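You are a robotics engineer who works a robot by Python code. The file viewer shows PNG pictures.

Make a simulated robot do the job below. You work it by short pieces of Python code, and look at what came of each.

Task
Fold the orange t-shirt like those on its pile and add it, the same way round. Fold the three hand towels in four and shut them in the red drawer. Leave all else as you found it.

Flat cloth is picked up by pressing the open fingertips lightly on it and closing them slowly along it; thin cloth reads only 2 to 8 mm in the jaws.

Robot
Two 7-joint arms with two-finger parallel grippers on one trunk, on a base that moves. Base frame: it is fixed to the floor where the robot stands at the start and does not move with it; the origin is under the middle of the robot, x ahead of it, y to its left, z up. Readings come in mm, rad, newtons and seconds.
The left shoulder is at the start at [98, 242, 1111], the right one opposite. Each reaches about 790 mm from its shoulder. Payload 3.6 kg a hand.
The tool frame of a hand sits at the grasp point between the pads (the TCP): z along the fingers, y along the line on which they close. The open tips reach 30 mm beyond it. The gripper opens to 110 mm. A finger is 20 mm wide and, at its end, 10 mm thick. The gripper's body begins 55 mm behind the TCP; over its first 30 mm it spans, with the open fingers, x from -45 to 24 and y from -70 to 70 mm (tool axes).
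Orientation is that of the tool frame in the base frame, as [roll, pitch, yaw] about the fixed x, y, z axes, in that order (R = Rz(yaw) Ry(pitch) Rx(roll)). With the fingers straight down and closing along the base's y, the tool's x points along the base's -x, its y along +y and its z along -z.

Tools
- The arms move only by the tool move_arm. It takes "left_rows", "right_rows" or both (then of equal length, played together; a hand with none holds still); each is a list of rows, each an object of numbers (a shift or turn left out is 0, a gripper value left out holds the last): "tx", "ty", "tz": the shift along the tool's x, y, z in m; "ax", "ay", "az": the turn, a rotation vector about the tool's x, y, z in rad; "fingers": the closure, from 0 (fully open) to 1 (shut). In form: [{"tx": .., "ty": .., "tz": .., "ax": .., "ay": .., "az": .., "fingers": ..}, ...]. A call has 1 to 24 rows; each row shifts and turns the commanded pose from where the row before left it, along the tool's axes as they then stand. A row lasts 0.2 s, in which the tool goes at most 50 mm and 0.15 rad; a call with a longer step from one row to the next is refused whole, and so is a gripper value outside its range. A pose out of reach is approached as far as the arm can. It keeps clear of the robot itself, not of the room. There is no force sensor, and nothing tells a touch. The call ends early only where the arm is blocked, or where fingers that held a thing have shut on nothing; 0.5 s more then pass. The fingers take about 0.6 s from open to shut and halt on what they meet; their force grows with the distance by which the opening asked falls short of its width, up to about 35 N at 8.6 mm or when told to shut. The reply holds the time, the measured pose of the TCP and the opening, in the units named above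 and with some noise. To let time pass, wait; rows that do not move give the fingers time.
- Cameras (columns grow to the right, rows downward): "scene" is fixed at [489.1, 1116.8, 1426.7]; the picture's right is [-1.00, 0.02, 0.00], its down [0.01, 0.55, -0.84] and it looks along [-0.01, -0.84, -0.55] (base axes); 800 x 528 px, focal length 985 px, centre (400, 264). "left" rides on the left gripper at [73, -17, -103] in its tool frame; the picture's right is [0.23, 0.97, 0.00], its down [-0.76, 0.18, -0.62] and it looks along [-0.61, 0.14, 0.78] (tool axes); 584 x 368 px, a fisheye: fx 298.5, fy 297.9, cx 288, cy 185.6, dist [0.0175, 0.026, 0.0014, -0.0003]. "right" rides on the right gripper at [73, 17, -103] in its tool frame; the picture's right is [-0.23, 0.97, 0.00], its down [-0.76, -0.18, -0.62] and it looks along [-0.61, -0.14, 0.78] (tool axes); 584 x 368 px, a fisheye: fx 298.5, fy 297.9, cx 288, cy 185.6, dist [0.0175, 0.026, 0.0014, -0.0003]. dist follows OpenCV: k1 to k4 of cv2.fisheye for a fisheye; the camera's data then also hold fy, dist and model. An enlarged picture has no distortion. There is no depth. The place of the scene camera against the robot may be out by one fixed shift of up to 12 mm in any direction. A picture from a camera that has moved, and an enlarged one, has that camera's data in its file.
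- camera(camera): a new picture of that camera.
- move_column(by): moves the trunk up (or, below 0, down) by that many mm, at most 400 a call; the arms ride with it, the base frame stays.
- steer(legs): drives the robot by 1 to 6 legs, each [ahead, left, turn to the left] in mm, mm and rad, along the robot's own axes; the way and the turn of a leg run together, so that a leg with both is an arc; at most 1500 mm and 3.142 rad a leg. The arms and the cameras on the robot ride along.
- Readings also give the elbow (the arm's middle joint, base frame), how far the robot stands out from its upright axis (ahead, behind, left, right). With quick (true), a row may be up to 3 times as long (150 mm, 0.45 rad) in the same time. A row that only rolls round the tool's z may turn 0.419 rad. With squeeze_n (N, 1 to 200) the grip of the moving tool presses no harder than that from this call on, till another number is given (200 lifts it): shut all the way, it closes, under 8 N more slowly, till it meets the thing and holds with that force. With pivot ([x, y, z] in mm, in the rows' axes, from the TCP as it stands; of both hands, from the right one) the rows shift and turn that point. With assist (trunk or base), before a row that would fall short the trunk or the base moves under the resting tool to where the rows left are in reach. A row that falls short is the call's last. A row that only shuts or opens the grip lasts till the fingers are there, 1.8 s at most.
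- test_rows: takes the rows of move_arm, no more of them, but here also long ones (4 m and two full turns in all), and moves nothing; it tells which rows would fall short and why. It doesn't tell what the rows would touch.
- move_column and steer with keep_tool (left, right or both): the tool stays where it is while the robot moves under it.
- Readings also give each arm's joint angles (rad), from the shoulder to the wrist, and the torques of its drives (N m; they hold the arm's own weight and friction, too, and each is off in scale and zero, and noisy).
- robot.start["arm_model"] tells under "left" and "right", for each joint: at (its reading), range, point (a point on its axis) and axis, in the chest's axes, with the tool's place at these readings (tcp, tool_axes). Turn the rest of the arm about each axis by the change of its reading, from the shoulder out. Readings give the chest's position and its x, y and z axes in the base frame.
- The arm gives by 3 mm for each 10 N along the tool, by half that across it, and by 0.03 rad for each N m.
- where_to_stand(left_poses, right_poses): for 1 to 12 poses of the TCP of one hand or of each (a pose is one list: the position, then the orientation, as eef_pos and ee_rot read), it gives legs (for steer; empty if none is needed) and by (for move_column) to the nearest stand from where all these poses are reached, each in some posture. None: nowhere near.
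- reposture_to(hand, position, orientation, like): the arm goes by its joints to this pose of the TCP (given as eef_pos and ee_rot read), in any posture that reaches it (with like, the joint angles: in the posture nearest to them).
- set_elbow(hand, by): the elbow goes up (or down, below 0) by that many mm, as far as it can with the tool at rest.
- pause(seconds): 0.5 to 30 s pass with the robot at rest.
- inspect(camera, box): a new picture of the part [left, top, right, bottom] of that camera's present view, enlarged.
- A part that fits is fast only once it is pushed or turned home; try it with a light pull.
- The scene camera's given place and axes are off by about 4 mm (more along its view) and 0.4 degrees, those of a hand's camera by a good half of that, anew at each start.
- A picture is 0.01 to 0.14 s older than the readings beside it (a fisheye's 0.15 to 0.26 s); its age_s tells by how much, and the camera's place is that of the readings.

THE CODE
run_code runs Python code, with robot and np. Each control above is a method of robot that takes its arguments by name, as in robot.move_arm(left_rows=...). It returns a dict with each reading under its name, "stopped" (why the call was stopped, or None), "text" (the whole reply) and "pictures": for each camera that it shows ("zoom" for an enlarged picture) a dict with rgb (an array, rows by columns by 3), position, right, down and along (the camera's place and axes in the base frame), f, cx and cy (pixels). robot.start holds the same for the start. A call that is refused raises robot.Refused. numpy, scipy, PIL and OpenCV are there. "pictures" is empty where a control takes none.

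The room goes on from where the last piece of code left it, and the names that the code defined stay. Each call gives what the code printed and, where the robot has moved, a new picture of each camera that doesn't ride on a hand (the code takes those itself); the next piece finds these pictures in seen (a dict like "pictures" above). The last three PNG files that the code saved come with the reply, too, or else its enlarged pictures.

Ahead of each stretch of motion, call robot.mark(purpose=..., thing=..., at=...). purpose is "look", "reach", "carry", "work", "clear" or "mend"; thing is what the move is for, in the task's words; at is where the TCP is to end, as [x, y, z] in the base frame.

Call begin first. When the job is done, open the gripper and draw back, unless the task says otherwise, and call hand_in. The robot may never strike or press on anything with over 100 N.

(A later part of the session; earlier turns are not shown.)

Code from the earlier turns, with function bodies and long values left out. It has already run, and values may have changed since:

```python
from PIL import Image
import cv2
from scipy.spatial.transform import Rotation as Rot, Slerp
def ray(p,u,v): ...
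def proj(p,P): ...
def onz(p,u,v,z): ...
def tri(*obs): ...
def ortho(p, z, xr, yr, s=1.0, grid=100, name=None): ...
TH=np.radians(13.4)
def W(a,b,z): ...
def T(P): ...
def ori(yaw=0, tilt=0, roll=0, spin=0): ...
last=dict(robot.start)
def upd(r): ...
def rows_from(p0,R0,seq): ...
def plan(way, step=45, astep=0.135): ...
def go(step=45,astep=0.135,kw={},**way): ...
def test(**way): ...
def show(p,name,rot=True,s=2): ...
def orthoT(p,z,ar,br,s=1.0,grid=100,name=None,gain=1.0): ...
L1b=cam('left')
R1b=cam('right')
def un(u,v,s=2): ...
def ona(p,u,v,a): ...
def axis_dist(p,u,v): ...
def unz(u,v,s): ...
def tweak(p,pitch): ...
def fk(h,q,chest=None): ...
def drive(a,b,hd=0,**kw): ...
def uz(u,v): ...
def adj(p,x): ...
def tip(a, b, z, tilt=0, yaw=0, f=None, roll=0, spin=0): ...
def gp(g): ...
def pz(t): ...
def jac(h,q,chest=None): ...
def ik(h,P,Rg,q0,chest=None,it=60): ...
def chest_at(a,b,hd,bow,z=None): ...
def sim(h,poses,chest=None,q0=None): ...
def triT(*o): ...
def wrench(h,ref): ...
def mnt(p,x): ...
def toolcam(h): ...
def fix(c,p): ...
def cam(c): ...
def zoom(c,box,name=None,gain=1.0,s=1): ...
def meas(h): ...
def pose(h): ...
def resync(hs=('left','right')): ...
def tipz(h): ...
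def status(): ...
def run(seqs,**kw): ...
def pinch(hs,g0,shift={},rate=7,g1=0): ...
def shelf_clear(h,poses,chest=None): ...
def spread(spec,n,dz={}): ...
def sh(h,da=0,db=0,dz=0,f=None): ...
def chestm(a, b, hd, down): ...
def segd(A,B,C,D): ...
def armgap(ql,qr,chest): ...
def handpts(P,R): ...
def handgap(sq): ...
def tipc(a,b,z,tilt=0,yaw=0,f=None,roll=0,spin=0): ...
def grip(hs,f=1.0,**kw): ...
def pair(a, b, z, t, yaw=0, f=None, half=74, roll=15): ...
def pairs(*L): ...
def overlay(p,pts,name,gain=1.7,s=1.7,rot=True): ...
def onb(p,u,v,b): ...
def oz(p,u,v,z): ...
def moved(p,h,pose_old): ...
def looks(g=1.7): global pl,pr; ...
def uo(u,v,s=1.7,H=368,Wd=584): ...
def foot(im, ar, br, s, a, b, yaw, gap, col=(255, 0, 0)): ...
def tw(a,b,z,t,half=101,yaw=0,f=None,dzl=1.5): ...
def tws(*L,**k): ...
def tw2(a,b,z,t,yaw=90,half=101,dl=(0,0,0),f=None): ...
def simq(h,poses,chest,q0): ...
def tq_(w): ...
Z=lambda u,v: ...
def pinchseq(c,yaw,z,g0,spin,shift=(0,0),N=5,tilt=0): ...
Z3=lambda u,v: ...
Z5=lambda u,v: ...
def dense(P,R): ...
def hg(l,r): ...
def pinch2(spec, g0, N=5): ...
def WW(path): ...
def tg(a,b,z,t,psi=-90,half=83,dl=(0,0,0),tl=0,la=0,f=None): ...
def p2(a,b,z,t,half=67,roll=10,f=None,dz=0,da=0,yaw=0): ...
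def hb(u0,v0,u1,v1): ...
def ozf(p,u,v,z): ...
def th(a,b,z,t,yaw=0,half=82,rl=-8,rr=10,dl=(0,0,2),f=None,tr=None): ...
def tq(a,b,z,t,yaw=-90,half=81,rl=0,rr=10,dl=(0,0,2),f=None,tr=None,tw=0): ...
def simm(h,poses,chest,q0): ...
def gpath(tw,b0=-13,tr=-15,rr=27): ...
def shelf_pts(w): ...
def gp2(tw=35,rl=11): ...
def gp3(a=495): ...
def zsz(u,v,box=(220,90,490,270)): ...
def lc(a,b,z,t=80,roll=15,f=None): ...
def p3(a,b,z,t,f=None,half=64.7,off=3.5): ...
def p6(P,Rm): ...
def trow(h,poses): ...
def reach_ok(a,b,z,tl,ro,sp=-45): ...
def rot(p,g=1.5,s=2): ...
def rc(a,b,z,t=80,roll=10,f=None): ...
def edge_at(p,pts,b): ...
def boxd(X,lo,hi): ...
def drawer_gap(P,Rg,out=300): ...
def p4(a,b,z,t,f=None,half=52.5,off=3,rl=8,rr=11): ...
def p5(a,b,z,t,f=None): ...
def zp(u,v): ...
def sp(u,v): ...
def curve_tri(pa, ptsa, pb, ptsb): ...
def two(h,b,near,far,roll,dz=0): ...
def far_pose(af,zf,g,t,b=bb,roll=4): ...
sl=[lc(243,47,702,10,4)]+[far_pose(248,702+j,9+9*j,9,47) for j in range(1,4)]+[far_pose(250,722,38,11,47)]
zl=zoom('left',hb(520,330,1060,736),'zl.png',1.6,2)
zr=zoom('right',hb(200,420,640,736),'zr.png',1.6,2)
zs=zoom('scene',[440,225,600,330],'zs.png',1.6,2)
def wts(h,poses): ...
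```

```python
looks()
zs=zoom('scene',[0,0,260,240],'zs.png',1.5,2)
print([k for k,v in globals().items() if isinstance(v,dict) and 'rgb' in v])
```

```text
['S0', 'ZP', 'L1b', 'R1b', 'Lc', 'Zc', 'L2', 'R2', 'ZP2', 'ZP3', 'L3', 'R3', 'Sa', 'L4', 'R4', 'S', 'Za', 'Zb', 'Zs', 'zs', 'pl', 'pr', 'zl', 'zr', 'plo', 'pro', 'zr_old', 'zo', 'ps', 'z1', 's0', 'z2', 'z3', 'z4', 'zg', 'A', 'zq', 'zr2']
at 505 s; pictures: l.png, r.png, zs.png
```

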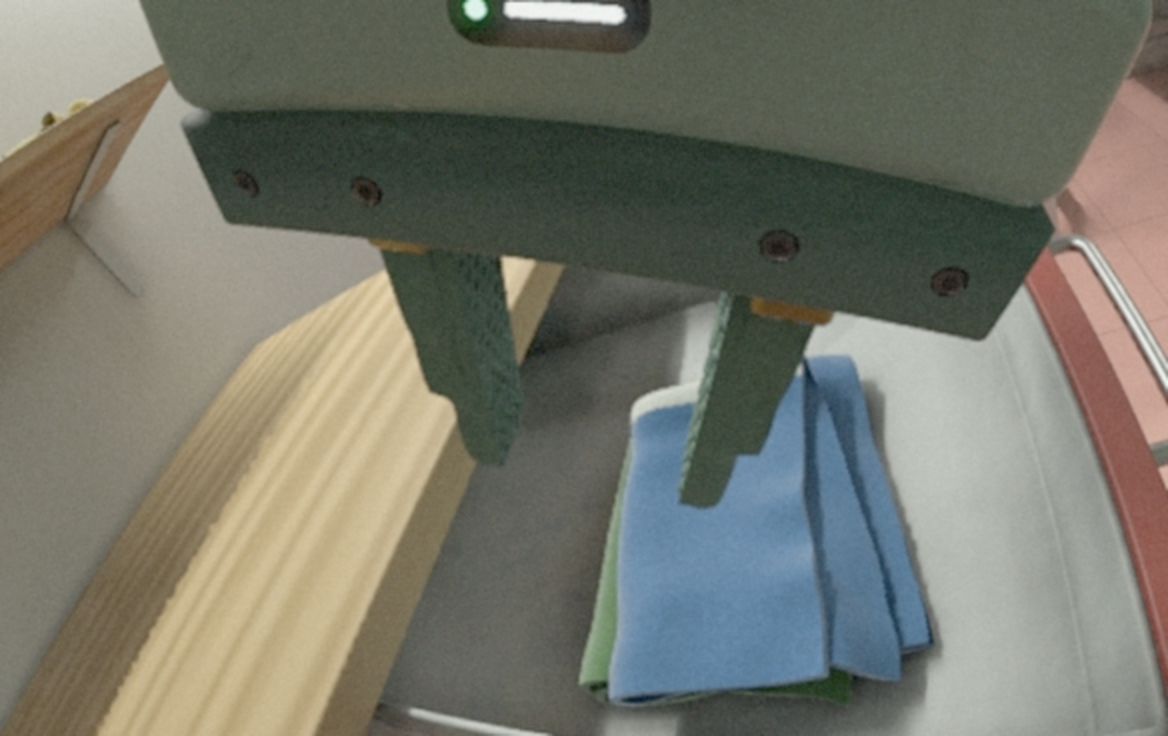

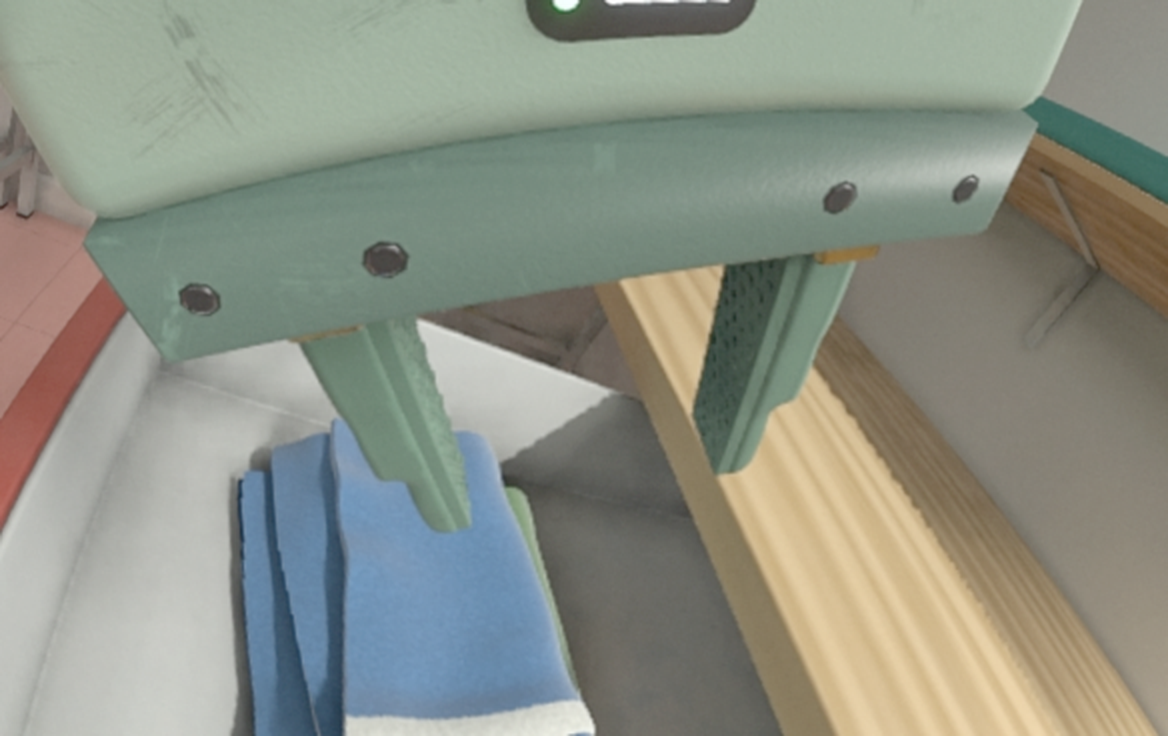

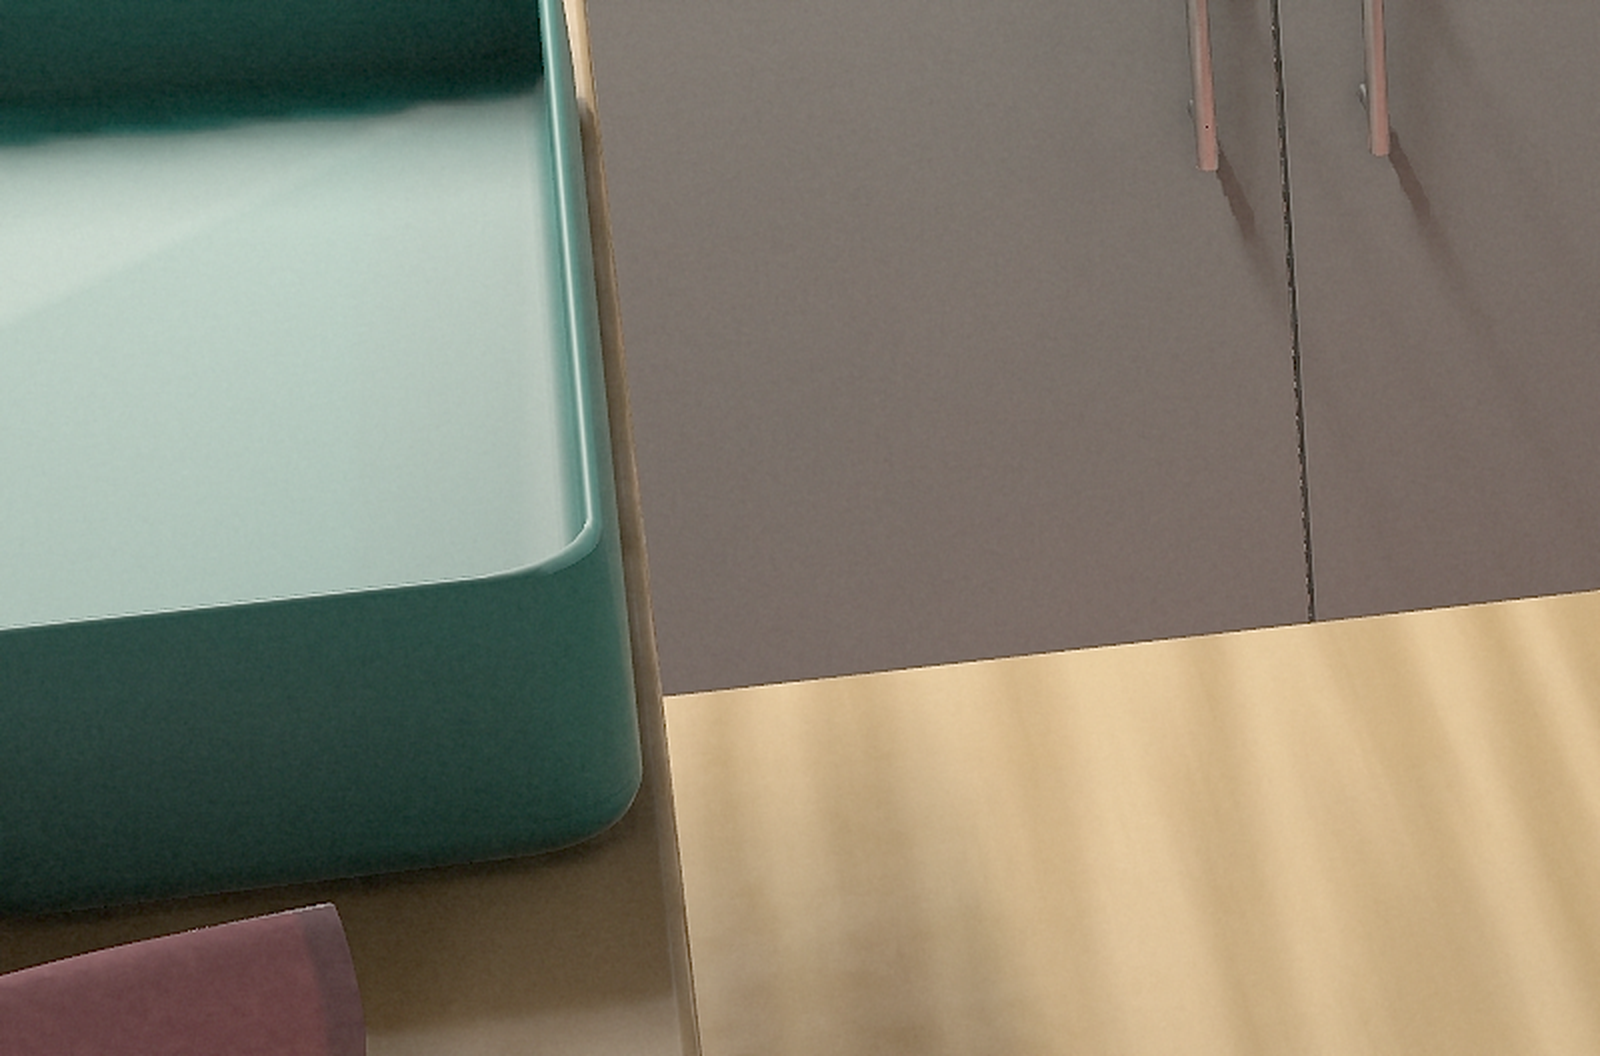

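```python
names=['L1b','R1b','Lc','L2','R2','L3','R3','L4','R4']
ims=[]
for n in names:
    p=globals()[n]; im=(255*(p['rgb']/255.)**(1/1.5)).astype(np.uint8)
    im=np.ascontiguousarray(im[::-1,::-1]); cv2.putText(im,n+str(T(p['position']).round(0)),(5,20),0,0.6,(255,255,0),2); ims.append(im)
    print(n,im.shape)
Image.fromarray(np.vstack([np.hstack(ims[i:i+3]) for i in (0,3,6)])).save('c.png')
st=robot.start['pictures']
Image.fromarray(np.hstack([st['left']['rgb'][::-1,::-1],st['right']['rgb'][::-1,::-1]])).save('c0.png') if 'left' in st else None
Image.fromarray(st['scene']['rgb']).save('c1.png')
```

```text
L1b (368, 584, 3)
R1b (368, 584, 3)
Lc (368, 584, 3)
L2 (368, 584, 3)
R2 (368, 584, 3)
L3 (368, 584, 3)
R3 (368, 584, 3)
L4 (368, 584, 3)
R4 (368, 584, 3)
at 505 s; pictures: c.png, c0.png, c1.png
```

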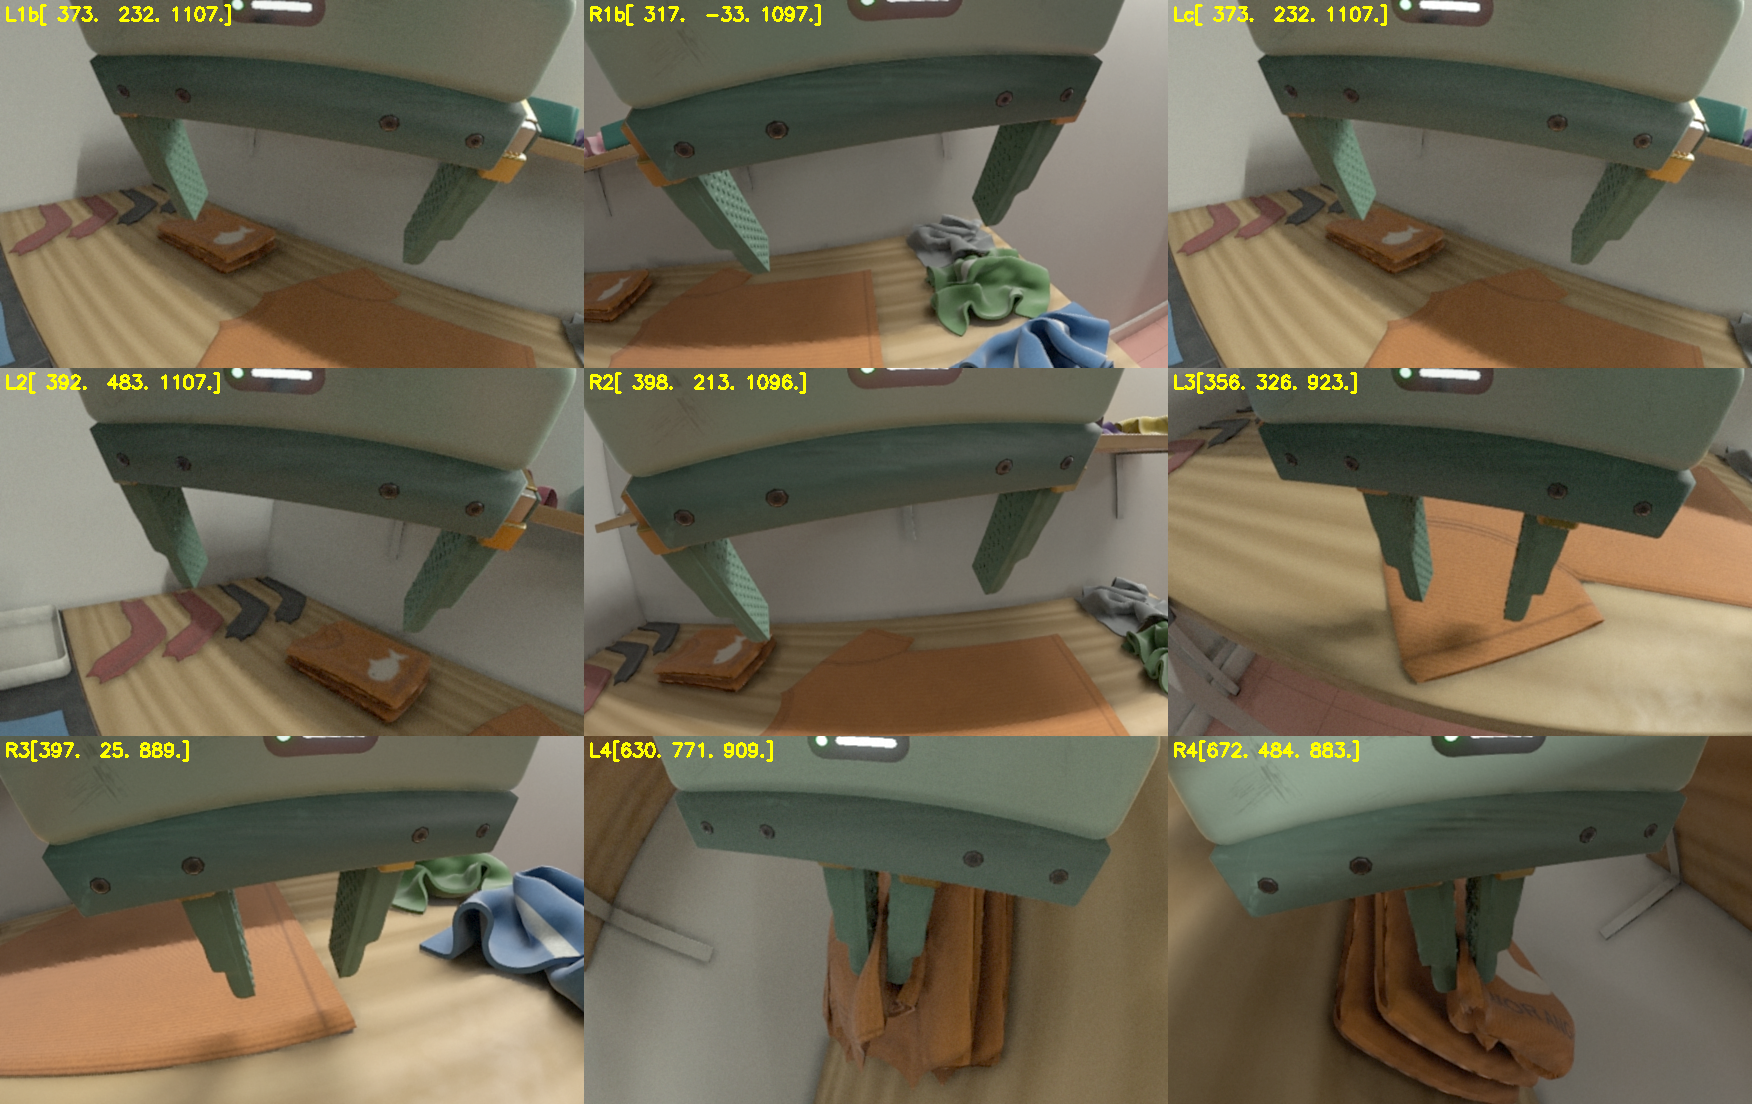

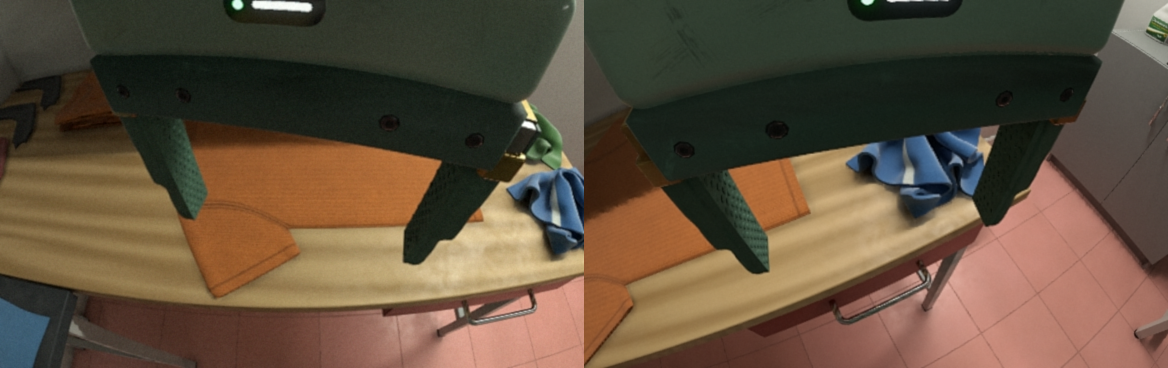

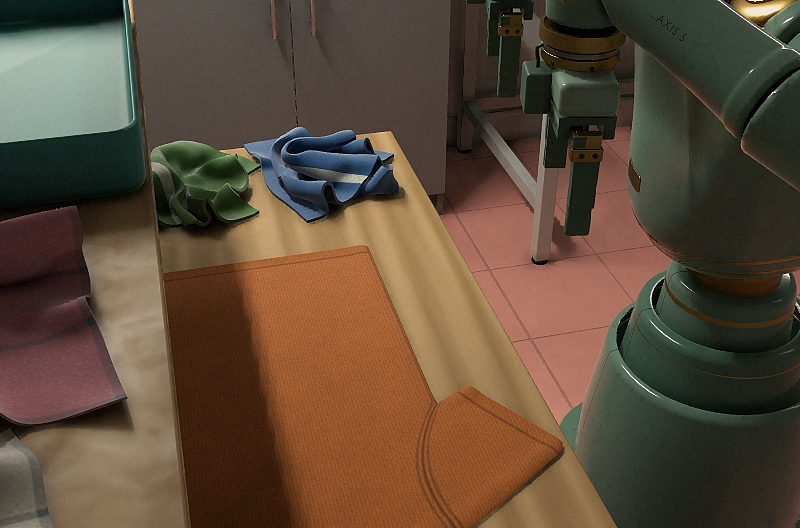

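```python
print('scene cam',T(zs['position']).round(0))
for (u,v) in [(583,0),(620,350),(662,700),(686,1050)]: print('shelf edge',[oz(zs,*sp(u,v),z) for z in (1120,1130,1140)])
for n,(u,v) in dict(bl=(20,912),bl2=(540,852),bf=(641,770),innerfar=(20,145),innerfar2=(530,92)).items(): print(n,[oz(zs,*sp(u,v),z) for z in (1120,1130,1140)])
for n,(u,v) in dict(riml=(20,627),riml2=(490,575),rimf=(592,520),rimf2=(545,0)).items(): print(n,[oz(zs,*sp(u,v),z) for z in (1180,1190,1200,1210)])
ps=cam('scene')
for n,(u,v) in dict(cab=(445,222),wleg=(540,263),wleg2=(464,152),stool=(780,246)).items(): print(n,oz(fix('scene',robot.start['pictures']['scene']),u,v,0))
def crop(p,box,s,name):
    im=(255*(p['rgb'][::-1,::-1]/255.)**(1/1.4)).astype(np.uint8)[box[1]:box[3],box[0]:box[2]]
    return np.array(Image.fromarray(im).resize((im.shape[1]*s,im.shape[0]*s),Image.LANCZOS))
Image.fromarray(np.hstack([crop(L1b,(504,80,584,180),8,''),crop(R1b,(0,100,80,200),8,'')])).save('c.png')
```

```text
scene cam [ 731.  972. 1425.]
shelf edge [array([ 745.,   27., 1120.]), array([ 744.,   58., 1130.]), array([ 744.,   89., 1140.])]
shelf edge [array([ 744.,  222., 1120.]), array([ 744.,  247., 1130.]), array([ 744.,  271., 1140.])]
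shelf edge [array([ 744.,  361., 1120.]), array([ 743.,  381., 1130.]), array([ 743.,  401., 1140.])]
shelf edge [array([ 745.,  464., 1120.]), array([ 745.,  481., 1130.]), array([ 744.,  497., 1140.])]
bl [array([ 833.,  404., 1120.]), array([ 830.,  423., 1130.]), array([ 827.,  441., 1140.])]
bl2 [array([ 763.,  405., 1120.]), array([ 762.,  423., 1130.]), array([ 761.,  442., 1140.])]
bf [array([ 748.,  383., 1120.]), array([ 747.,  402., 1130.]), array([ 747.,  422., 1140.])]
innerfar [array([ 855.,   89., 1120.]), array([ 851.,  118., 1130.]), array([ 847.,  147., 1140.])]
innerfar2 [array([ 757.,   83., 1120.]), array([ 756.,  112., 1130.]), array([ 755.,  141., 1140.])]
riml [array([ 818.,  441., 1180.]), array([ 815.,  462., 1190.]), array([ 811.,  484., 1200.]), array([ 808.,  506., 1210.])]
riml2 [array([ 761.,  440., 1180.]), array([ 760.,  462., 1190.]), array([ 759.,  483., 1200.]), array([ 757.,  505., 1210.])]
rimf [array([ 748.,  426., 1180.]), array([ 747.,  449., 1190.]), array([ 746.,  471., 1200.]), array([ 746.,  493., 1210.])]
rimf2 [array([ 748.,  211., 1180.]), array([ 748.,  242., 1190.]), array([ 747.,  273., 1200.]), array([ 746.,  304., 1210.])]
cab [    9. -1285.     0.]
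wleg [ -172. -1023.     0.]
wleg2 [ -173. -1681.     0.]
stool [-831. -940.    0.]
at 505 s; pictures: c.png
```

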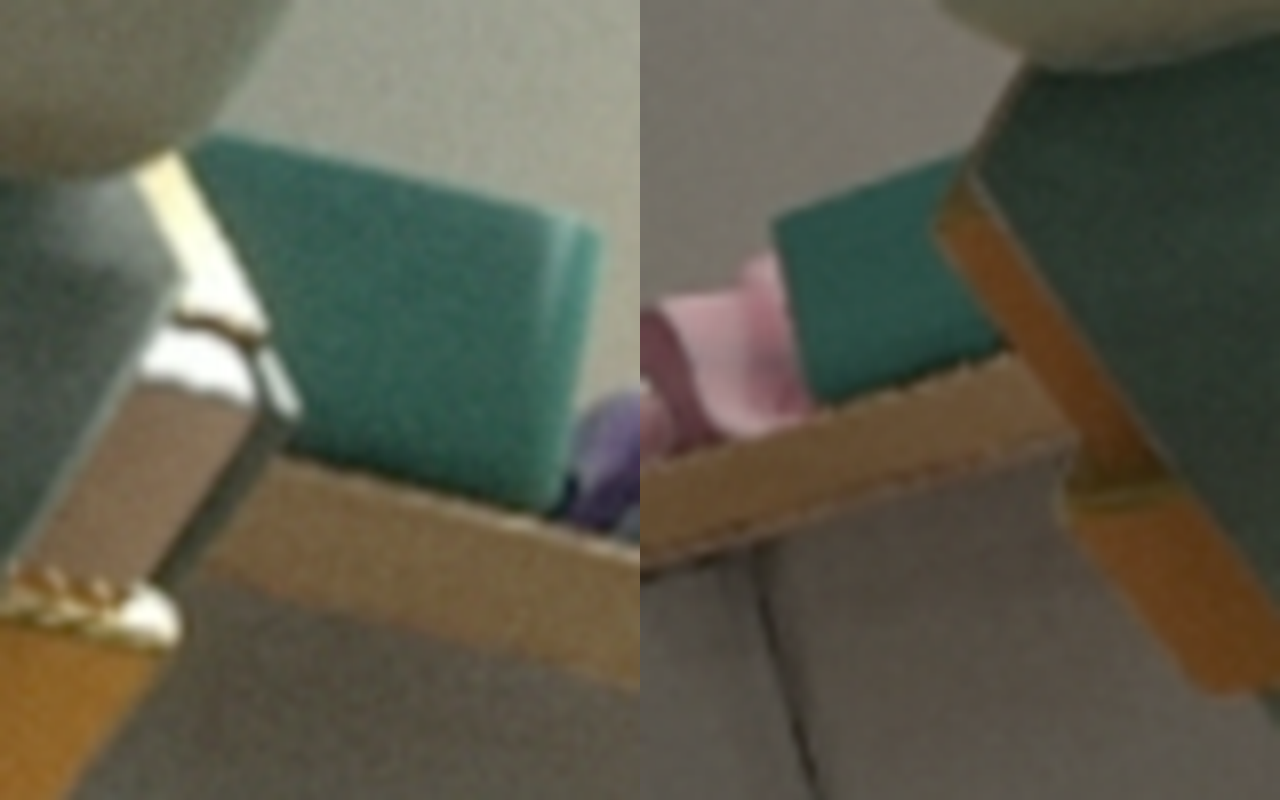

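```python
def rp(u,v): return (583-(u-0.5),367-(v-0.5))
Lf=fix('left',L1b); Rf=fix('right',R1b)
for p,n,uv in [(Lf,'top right',(579,109.4)),(Lf,'bot right',(573.4,143.8)),(Lf,'shelf top',(560,140.3)),(Lf,'top',(535,97.3)),(Rf,'top left',(16.9,127.5)),(Rf,'bot left',(21.5,150.6))]:
    print(n,ona(p,*rp(*uv),747),ona(p,*rp(*uv),757))
```

```text
top right [ 747.   88. 1170.] [ 757.   85. 1172.]
bot right [ 747.   87. 1130.] [ 757.   83. 1131.]
shelf top [ 747.  105. 1130.] [ 757.  101. 1131.]
top [ 747.  144. 1171.] [ 757.  142. 1173.]
top left [ 747.  405. 1167.] [ 757.  415. 1169.]
bot left [ 747.  405. 1126.] [ 757.  415. 1126.]
at 505 s; pictures: none, as the robot has not moved
```

```python
def yawp(x,deg,about=None):
    P,R,f=x; Rz=Rot.from_euler('z',deg,degrees=True).as_matrix()
    c=np.zeros(3) if about is None else W(about[0],about[1],0)
    return (c+Rz@(P-c),Rz@R,f)
def rebase(x,frm,to):
    # pose given with the base at frm=(a,b,hd): the same arm posture with the base at to
    P,R,f=yawp(x,to[2]-frm[2],frm[:2]); return (P+W(to[0]-frm[0],to[1]-frm[1],0),R,f)
def here():
    x,y,h=last['robot x, y, heading']; q=T([x,y,0]); return (q[0],q[1],np.degrees(h-TH))
B0=here(); B1=(70,215,-25)
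TG=lc(748,331,1141,0,42,gp(30))
TPRE=lc(715,360,1235,0,42,gp(30))
Lw=[lc(270,160,960,25,15,gp(30)),rebase(TPRE,B1,B0)]
Rw=[rc(170,-150,815,18,10,1.0),rc(96,-188,785,10,8,1.0),rc(100,-190,728,14,8,1.0),rc(260,-190,724,35,8,1.0),rc(408,-190,720,64,8,1.0)]
ql=sim('left',Lw); qr=sim('right',Rw)
print('shelf'); q2=sim('left',[TPRE,TG],chestm(*B1,267),ql)
for x,o in zip(Rw,(300,300,300,150,4)): print(drawer_gap(*x[:2],out=o))
```

```text
left [258. 168. 986.] err 0 worst 0 q [ 1.71  0.53 -1.52  2.09  1.61 -1.6   0.44] elb [ 145.  504. 1140.] wr [ 180.  217. 1153.] d 353.0
left [ 294.  552. 1257.] err 13 worst 13 q [ 1.99  1.09 -1.02  1.14  2.86 -2.32  0.07] elb [  18.  636. 1204.] wr [ 237.  668. 1390.] d 536.0
right [ 161. -155.  843.] err 0 worst 0 q [ 1.13  1.38 -1.44  2.37  1.26 -1.2  -0.14] elb [ -59. -414. 1102.] wr [ 103. -188. 1021.] d 280.0
right [  91. -192.  814.] err 0 worst 0 q [ 1.03  1.54 -1.52  2.43  1.25 -1.13 -0.23] elb [-102. -424. 1125.] wr [  58. -219. 1000.] d 266.0
right [  93. -194.  757.] err 0 worst 0 q [ 0.92  1.45 -1.6   2.3   0.91 -0.95 -0.15] elb [ -88. -420. 1100.] wr [  47. -221.  939.] d 298.0
right [ 243. -194.  748.] err 0 worst 0 q [ 0.95  1.22 -1.5   1.97  0.57 -0.75 -0.1 ] elb [ -38. -396. 1055.] wr [ 135. -221.  902.] d 381.0
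right [ 381. -194.  733.] err 0 worst 0 q [ 0.68  0.85 -1.08  1.42 -0.46 -0.41  0.29] elb [ -14. -331.  958.] wr [ 212. -221.  815.] d 493.0
shelf
left [ 715.  380. 1257.] err 13 worst 13 q [ 1.98  1.1  -1.02  1.15  2.86 -2.32  0.07] elb [ 502.  574. 1204.] wr [ 713.  510. 1391.] d 536.0
left [ 748.  351. 1163.] err 0 worst 0 q [ 1.72  1.08 -0.96  1.19  2.67 -2.09 -0.17] elb [ 511.  567. 1163.] wr [ 748.  478. 1304.] d 530.0
[263, 117, 72, 238]
[293, 80, 40, 276]
[274, 65, 18, 264]
[276, 60, 8, 146]
[281, 60, 6, 32]
at 505 s; pictures: none, as the robot has not moved
```

```python
TPRE=lc(700,365,1205,8,38,gp(30))
LP=rebase(TPRE,B1,B0)
def mixp(x,y,s):
    w=Rot.from_matrix(x[1].T@y[1]).as_rotvec(); return (x[0]+(y[0]-x[0])*s,x[1]@Rot.from_rotvec(w*s).as_matrix(),y[2])
La=lc(268,130,930,28,12,gp(30))
Lw=[La,mixp(La,LP,0.2),mixp(La,LP,0.32),mixp(La,LP,0.38),mixp(La,LP,0.68),mixp(La,LP,0.93),LP]
Rw=[rc(170,-150,815,18,10,1.0),rc(98,-188,785,10,8,1.0),rc(100,-190,730,13,8,1.0),rc(116,-190,728,15,8,1.0),rc(260,-190,724,35,8,1.0),rc(380,-190,720,60,8,1.0),rc(410,-190,720,64,8,1.0)]
sq=plan({'left':Lw,'right':Rw},[45,45,40,20,35,35,14])
print(len(sq['left']))
ql=sim('left',[La,LP])
print(tq_({h:sq[h][:24] for h in sq}))
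print(trow('left',[La,LP])); print(trow('right',Rw))
print([drawer_gap(*x[:2],out=300) for x in sq['right'][:9]])
```

```text
23
left [254. 136. 956.] err 0 worst 0 q [ 1.67  0.4  -1.59  2.05  1.48 -1.66  0.58] elb [ 160.  465. 1126.] wr [ 167.  176. 1120.] d 362.0
left [ 276.  547. 1228.] err 0 worst 0 q [ 2.07  1.24 -1.22  1.41  2.75 -2.1  -0.1 ] elb [ -21.  657. 1200.] wr [ 207.  644. 1377.] d 496.0
every row is in reach
every row is in reach
every row is in reach
[[196, 165, 103, 167], [219, 153, 108, 191], [241, 138, 88, 215], [263, 117, 72, 238], [273, 100, 55, 248], [284, 86, 44, 260], [293, 79, 39, 274], [282, 68, 20, 267], [274, 65, 18, 262]]
at 505 s; pictures: scene
```

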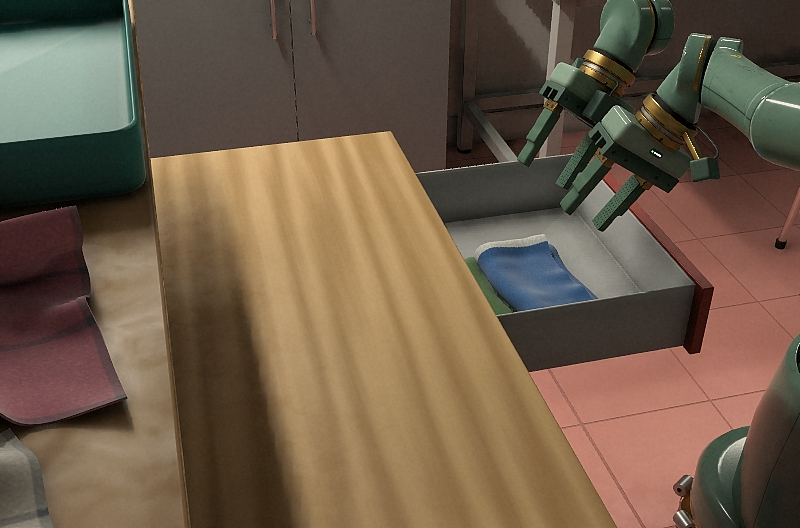

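```python
robot.mark(purpose='work',thing='red drawer',at=[float(x) for x in Rw[-1][0]])
ok=run(sq); status()
looks()
```

```text
left tip [ 288.1  531.2 1198.6] lag [ 1.6 -0.4 -0.2] z [ 0.36 -0.51 -0.78] gap 29.9 elb [ -19.  656. 1199.] wr [ 209.  643. 1378.] q [ 2.05  1.23 -1.19  1.4   2.75 -2.12 -0.09]
right tip [ 408.8 -189.9  719.4] lag [-1.2  0.3 -0. ] z [ 0.89  0.13 -0.43] gap 0.0 elb [ -13. -331.  960.] wr [ 212. -220.  816.] q [ 0.69  0.86 -1.1   1.42 -0.46 -0.42  0.3 ]
base [-221.  129.] 0.001 chest [-155.  129. 1153.] bow 10.3 trunk [-267.0, 496.0] t 509.7 stopped None
at 510 s; pictures: scene, l.png, r.png
```

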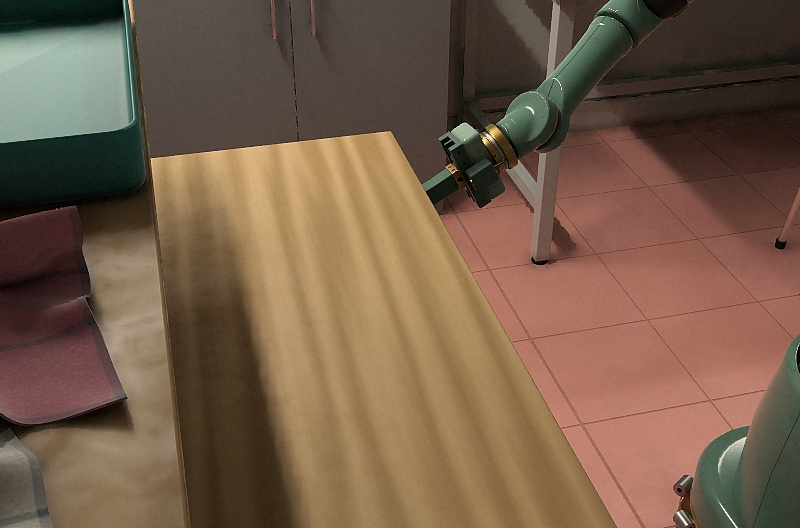

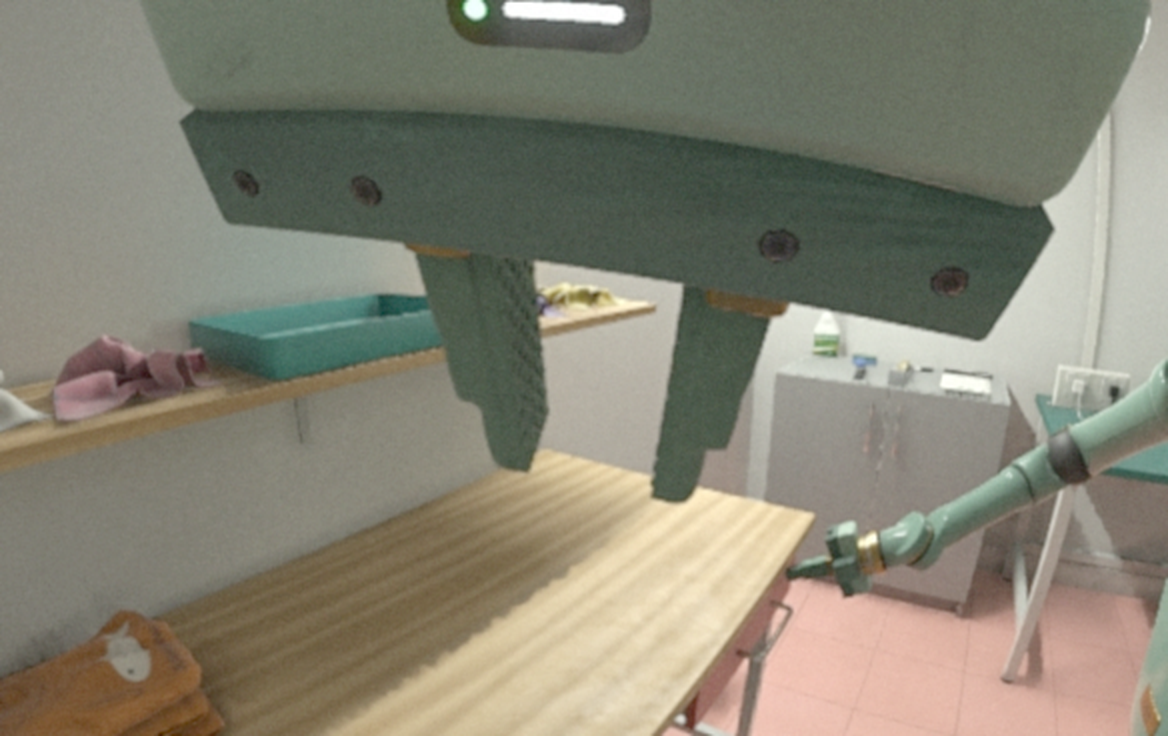

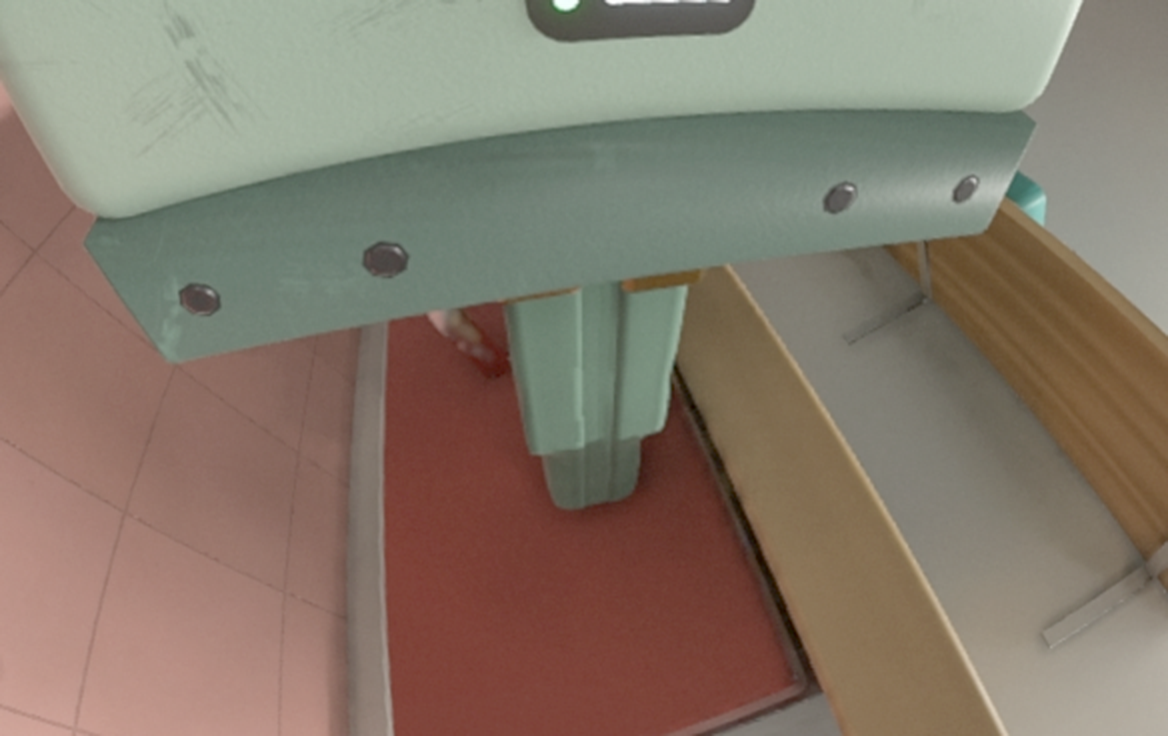

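```python
zt=zoom('left',hb(170,250,470,420),'zt.png',1.3,2)
zc=zoom('left',hb(770,290,1030,430),'zc.png',1.3,2)
zg=zoom('left',hb(640,540,900,736),'zg.png',1.3,2)
```

```text
at 510 s; pictures: zt.png, zc.png, zg.png
```

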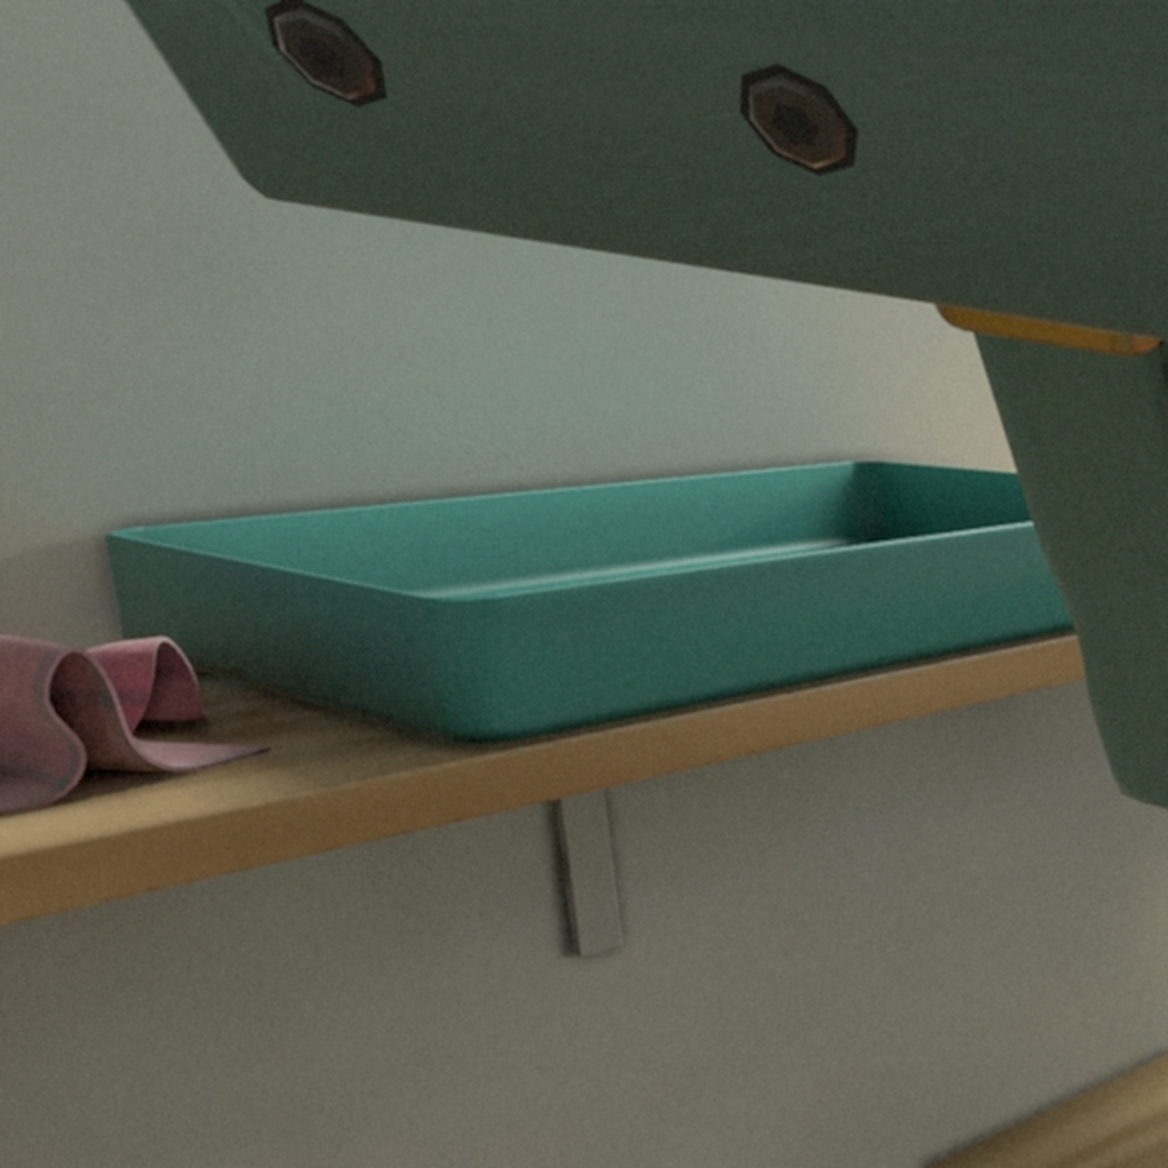

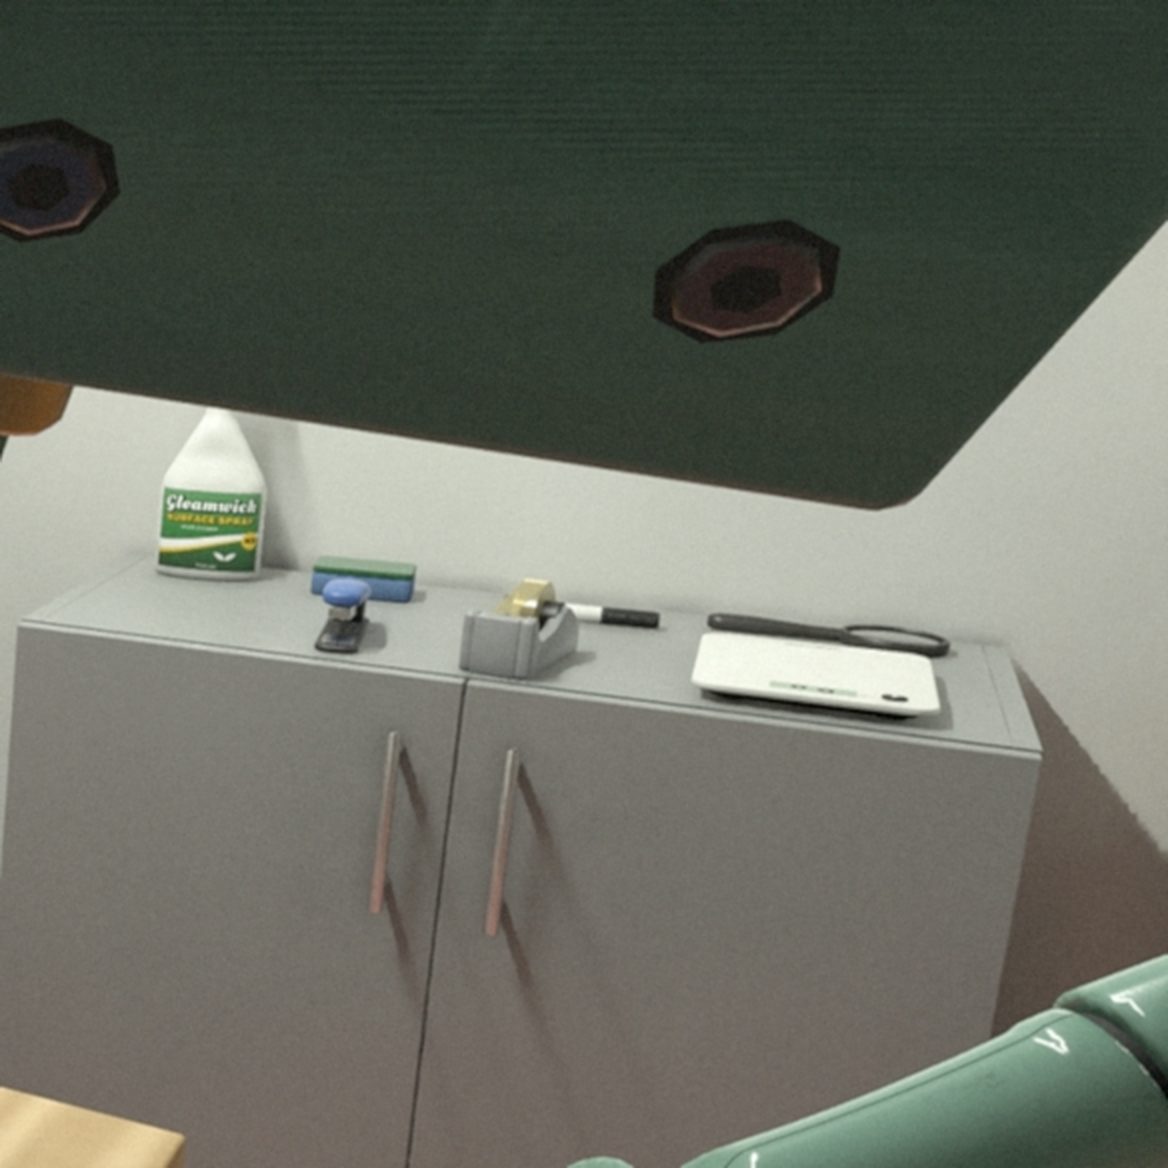

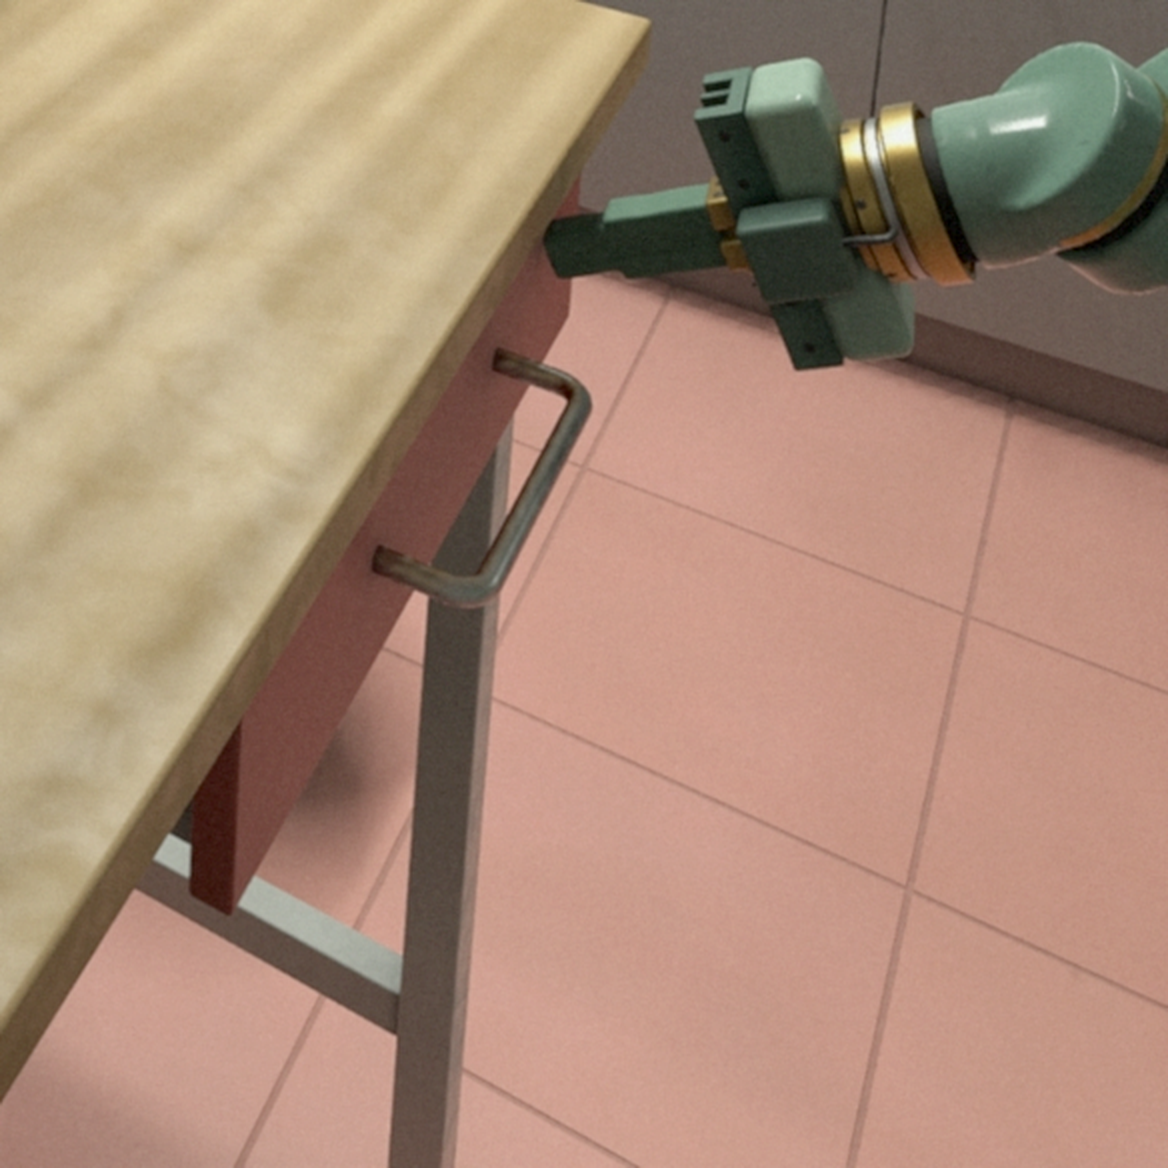

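```python
for n,uv in dict(frontrim=(520,594),frontrim2=(1020,523),bot=(520,738),bot2=(1060,632),shelftop=(520,742)).items(): print(n,ona(zt,*zp(*uv),747))
for n,uv in dict(leftrim=(400,593),leftrim2=(135,540),backrim=(160,525),backrim2=(840,463),rightrim=(1010,472)).items(): print(n,[oz(zt,*zp(*uv),z) for z in (1170,1175,1180)])
robot.mark(purpose='work',thing='red drawer',at=[float(x) for x in rc(416,-190,720,64,8)[0]])
ok=go(right=[rc(416,-190,720,64,8)]); status()
```

```text
frontrim [ 747.  397. 1171.]
frontrim2 [ 747.  216. 1171.]
bot [ 747.  402. 1129.]
bot2 [ 747.  201. 1128.]
shelftop [ 747.  402. 1128.]
leftrim [array([ 787.,  412., 1170.]), array([ 756.,  425., 1175.]), array([ 724.,  438., 1180.])]
leftrim2 [array([ 984.,  414., 1170.]), array([ 942.,  427., 1175.]), array([ 900.,  440., 1180.])]
backrim [array([1023.,  394., 1170.]), array([ 979.,  408., 1175.]), array([ 935.,  422., 1180.])]
backrim2 [array([1003.,  117., 1170.]), array([ 960.,  146., 1175.]), array([ 917.,  175., 1180.])]
rightrim [array([ 899.,   98., 1170.]), array([ 862.,  128., 1175.]), array([ 824.,  157., 1180.])]
left tip [ 286.9  531.2 1198.9] lag [ 0.5 -0.5 -0. ] z [ 0.36 -0.51 -0.78] gap 29.9 elb [ -19.  656. 1199.] wr [ 208.  643. 1377.] q [ 2.05  1.23 -1.19  1.4   2.74 -2.11 -0.09]
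right tip [ 408.9 -189.9  719.4] lag [-7.   0.2  0.1] z [ 0.89  0.13 -0.44] gap 0.0 elb [ -12. -330.  960.] wr [ 213. -220.  816.] q [ 0.69  0.85 -1.1   1.42 -0.45 -0.42  0.3 ]
base [-221.  129.] -0.001 chest [-157.  129. 1153.] bow 10.3 trunk [-267.0, 496.0] t 510.3 stopped None
at 510 s; pictures: scene
```

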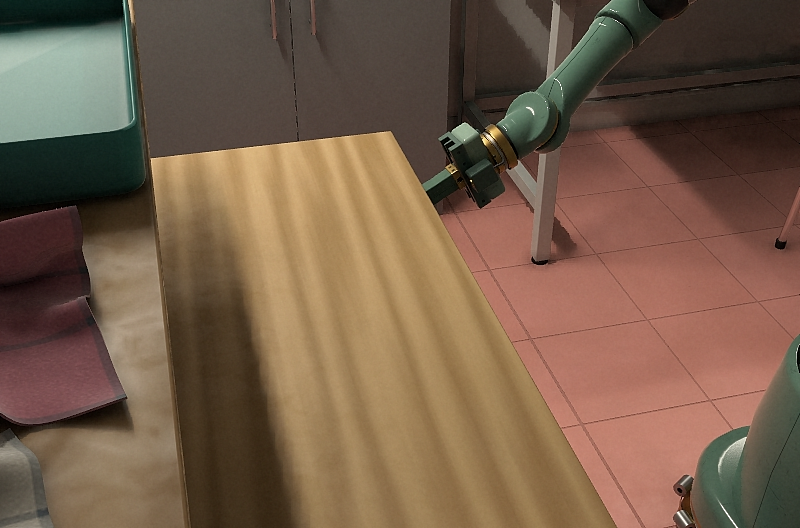

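```python
way={'right':[rc(350,-195,740,58,8,gp(20)),rc(250,-235,830,25,3,gp(45)),rc(215,-255,880,8,0,gp(60))]}
sq=plan(way); t=tq_(sq); print(t); assert 'every row' in t
robot.mark(purpose='clear',thing='red drawer',at=[float(x) for x in way['right'][-1][0]])
ok=run(sq); status()
looks(1.3)
zf=zoom('right',hb(380,440,820,736),'zf.png',1.3,2)
```

```text
every row is in reach
left tip [ 288.4  530.9 1198. ] lag [ 2.  -0.7 -0.8] z [ 0.36 -0.51 -0.78] gap 29.9 elb [ -19.  656. 1199.] wr [ 209.  643. 1377.] q [ 2.05  1.23 -1.19  1.4   2.74 -2.11 -0.09]
right tip [ 214.7 -254.6  880.3] lag [-0.6  0.4  0.3] z [ 0.15 -0.   -0.99] gap 59.9 elb [ -57. -416. 1127.] wr [ 182. -255. 1099.] q [ 1.36  1.41 -1.32  2.1   1.84 -1.64 -0.37]
base [-221.  129.] 0.001 chest [-155.  129. 1153.] bow 10.4 trunk [-267.0, 496.0] t 512.8 stopped None
at 513 s; pictures: scene, l.png, r.png, zf.png
```

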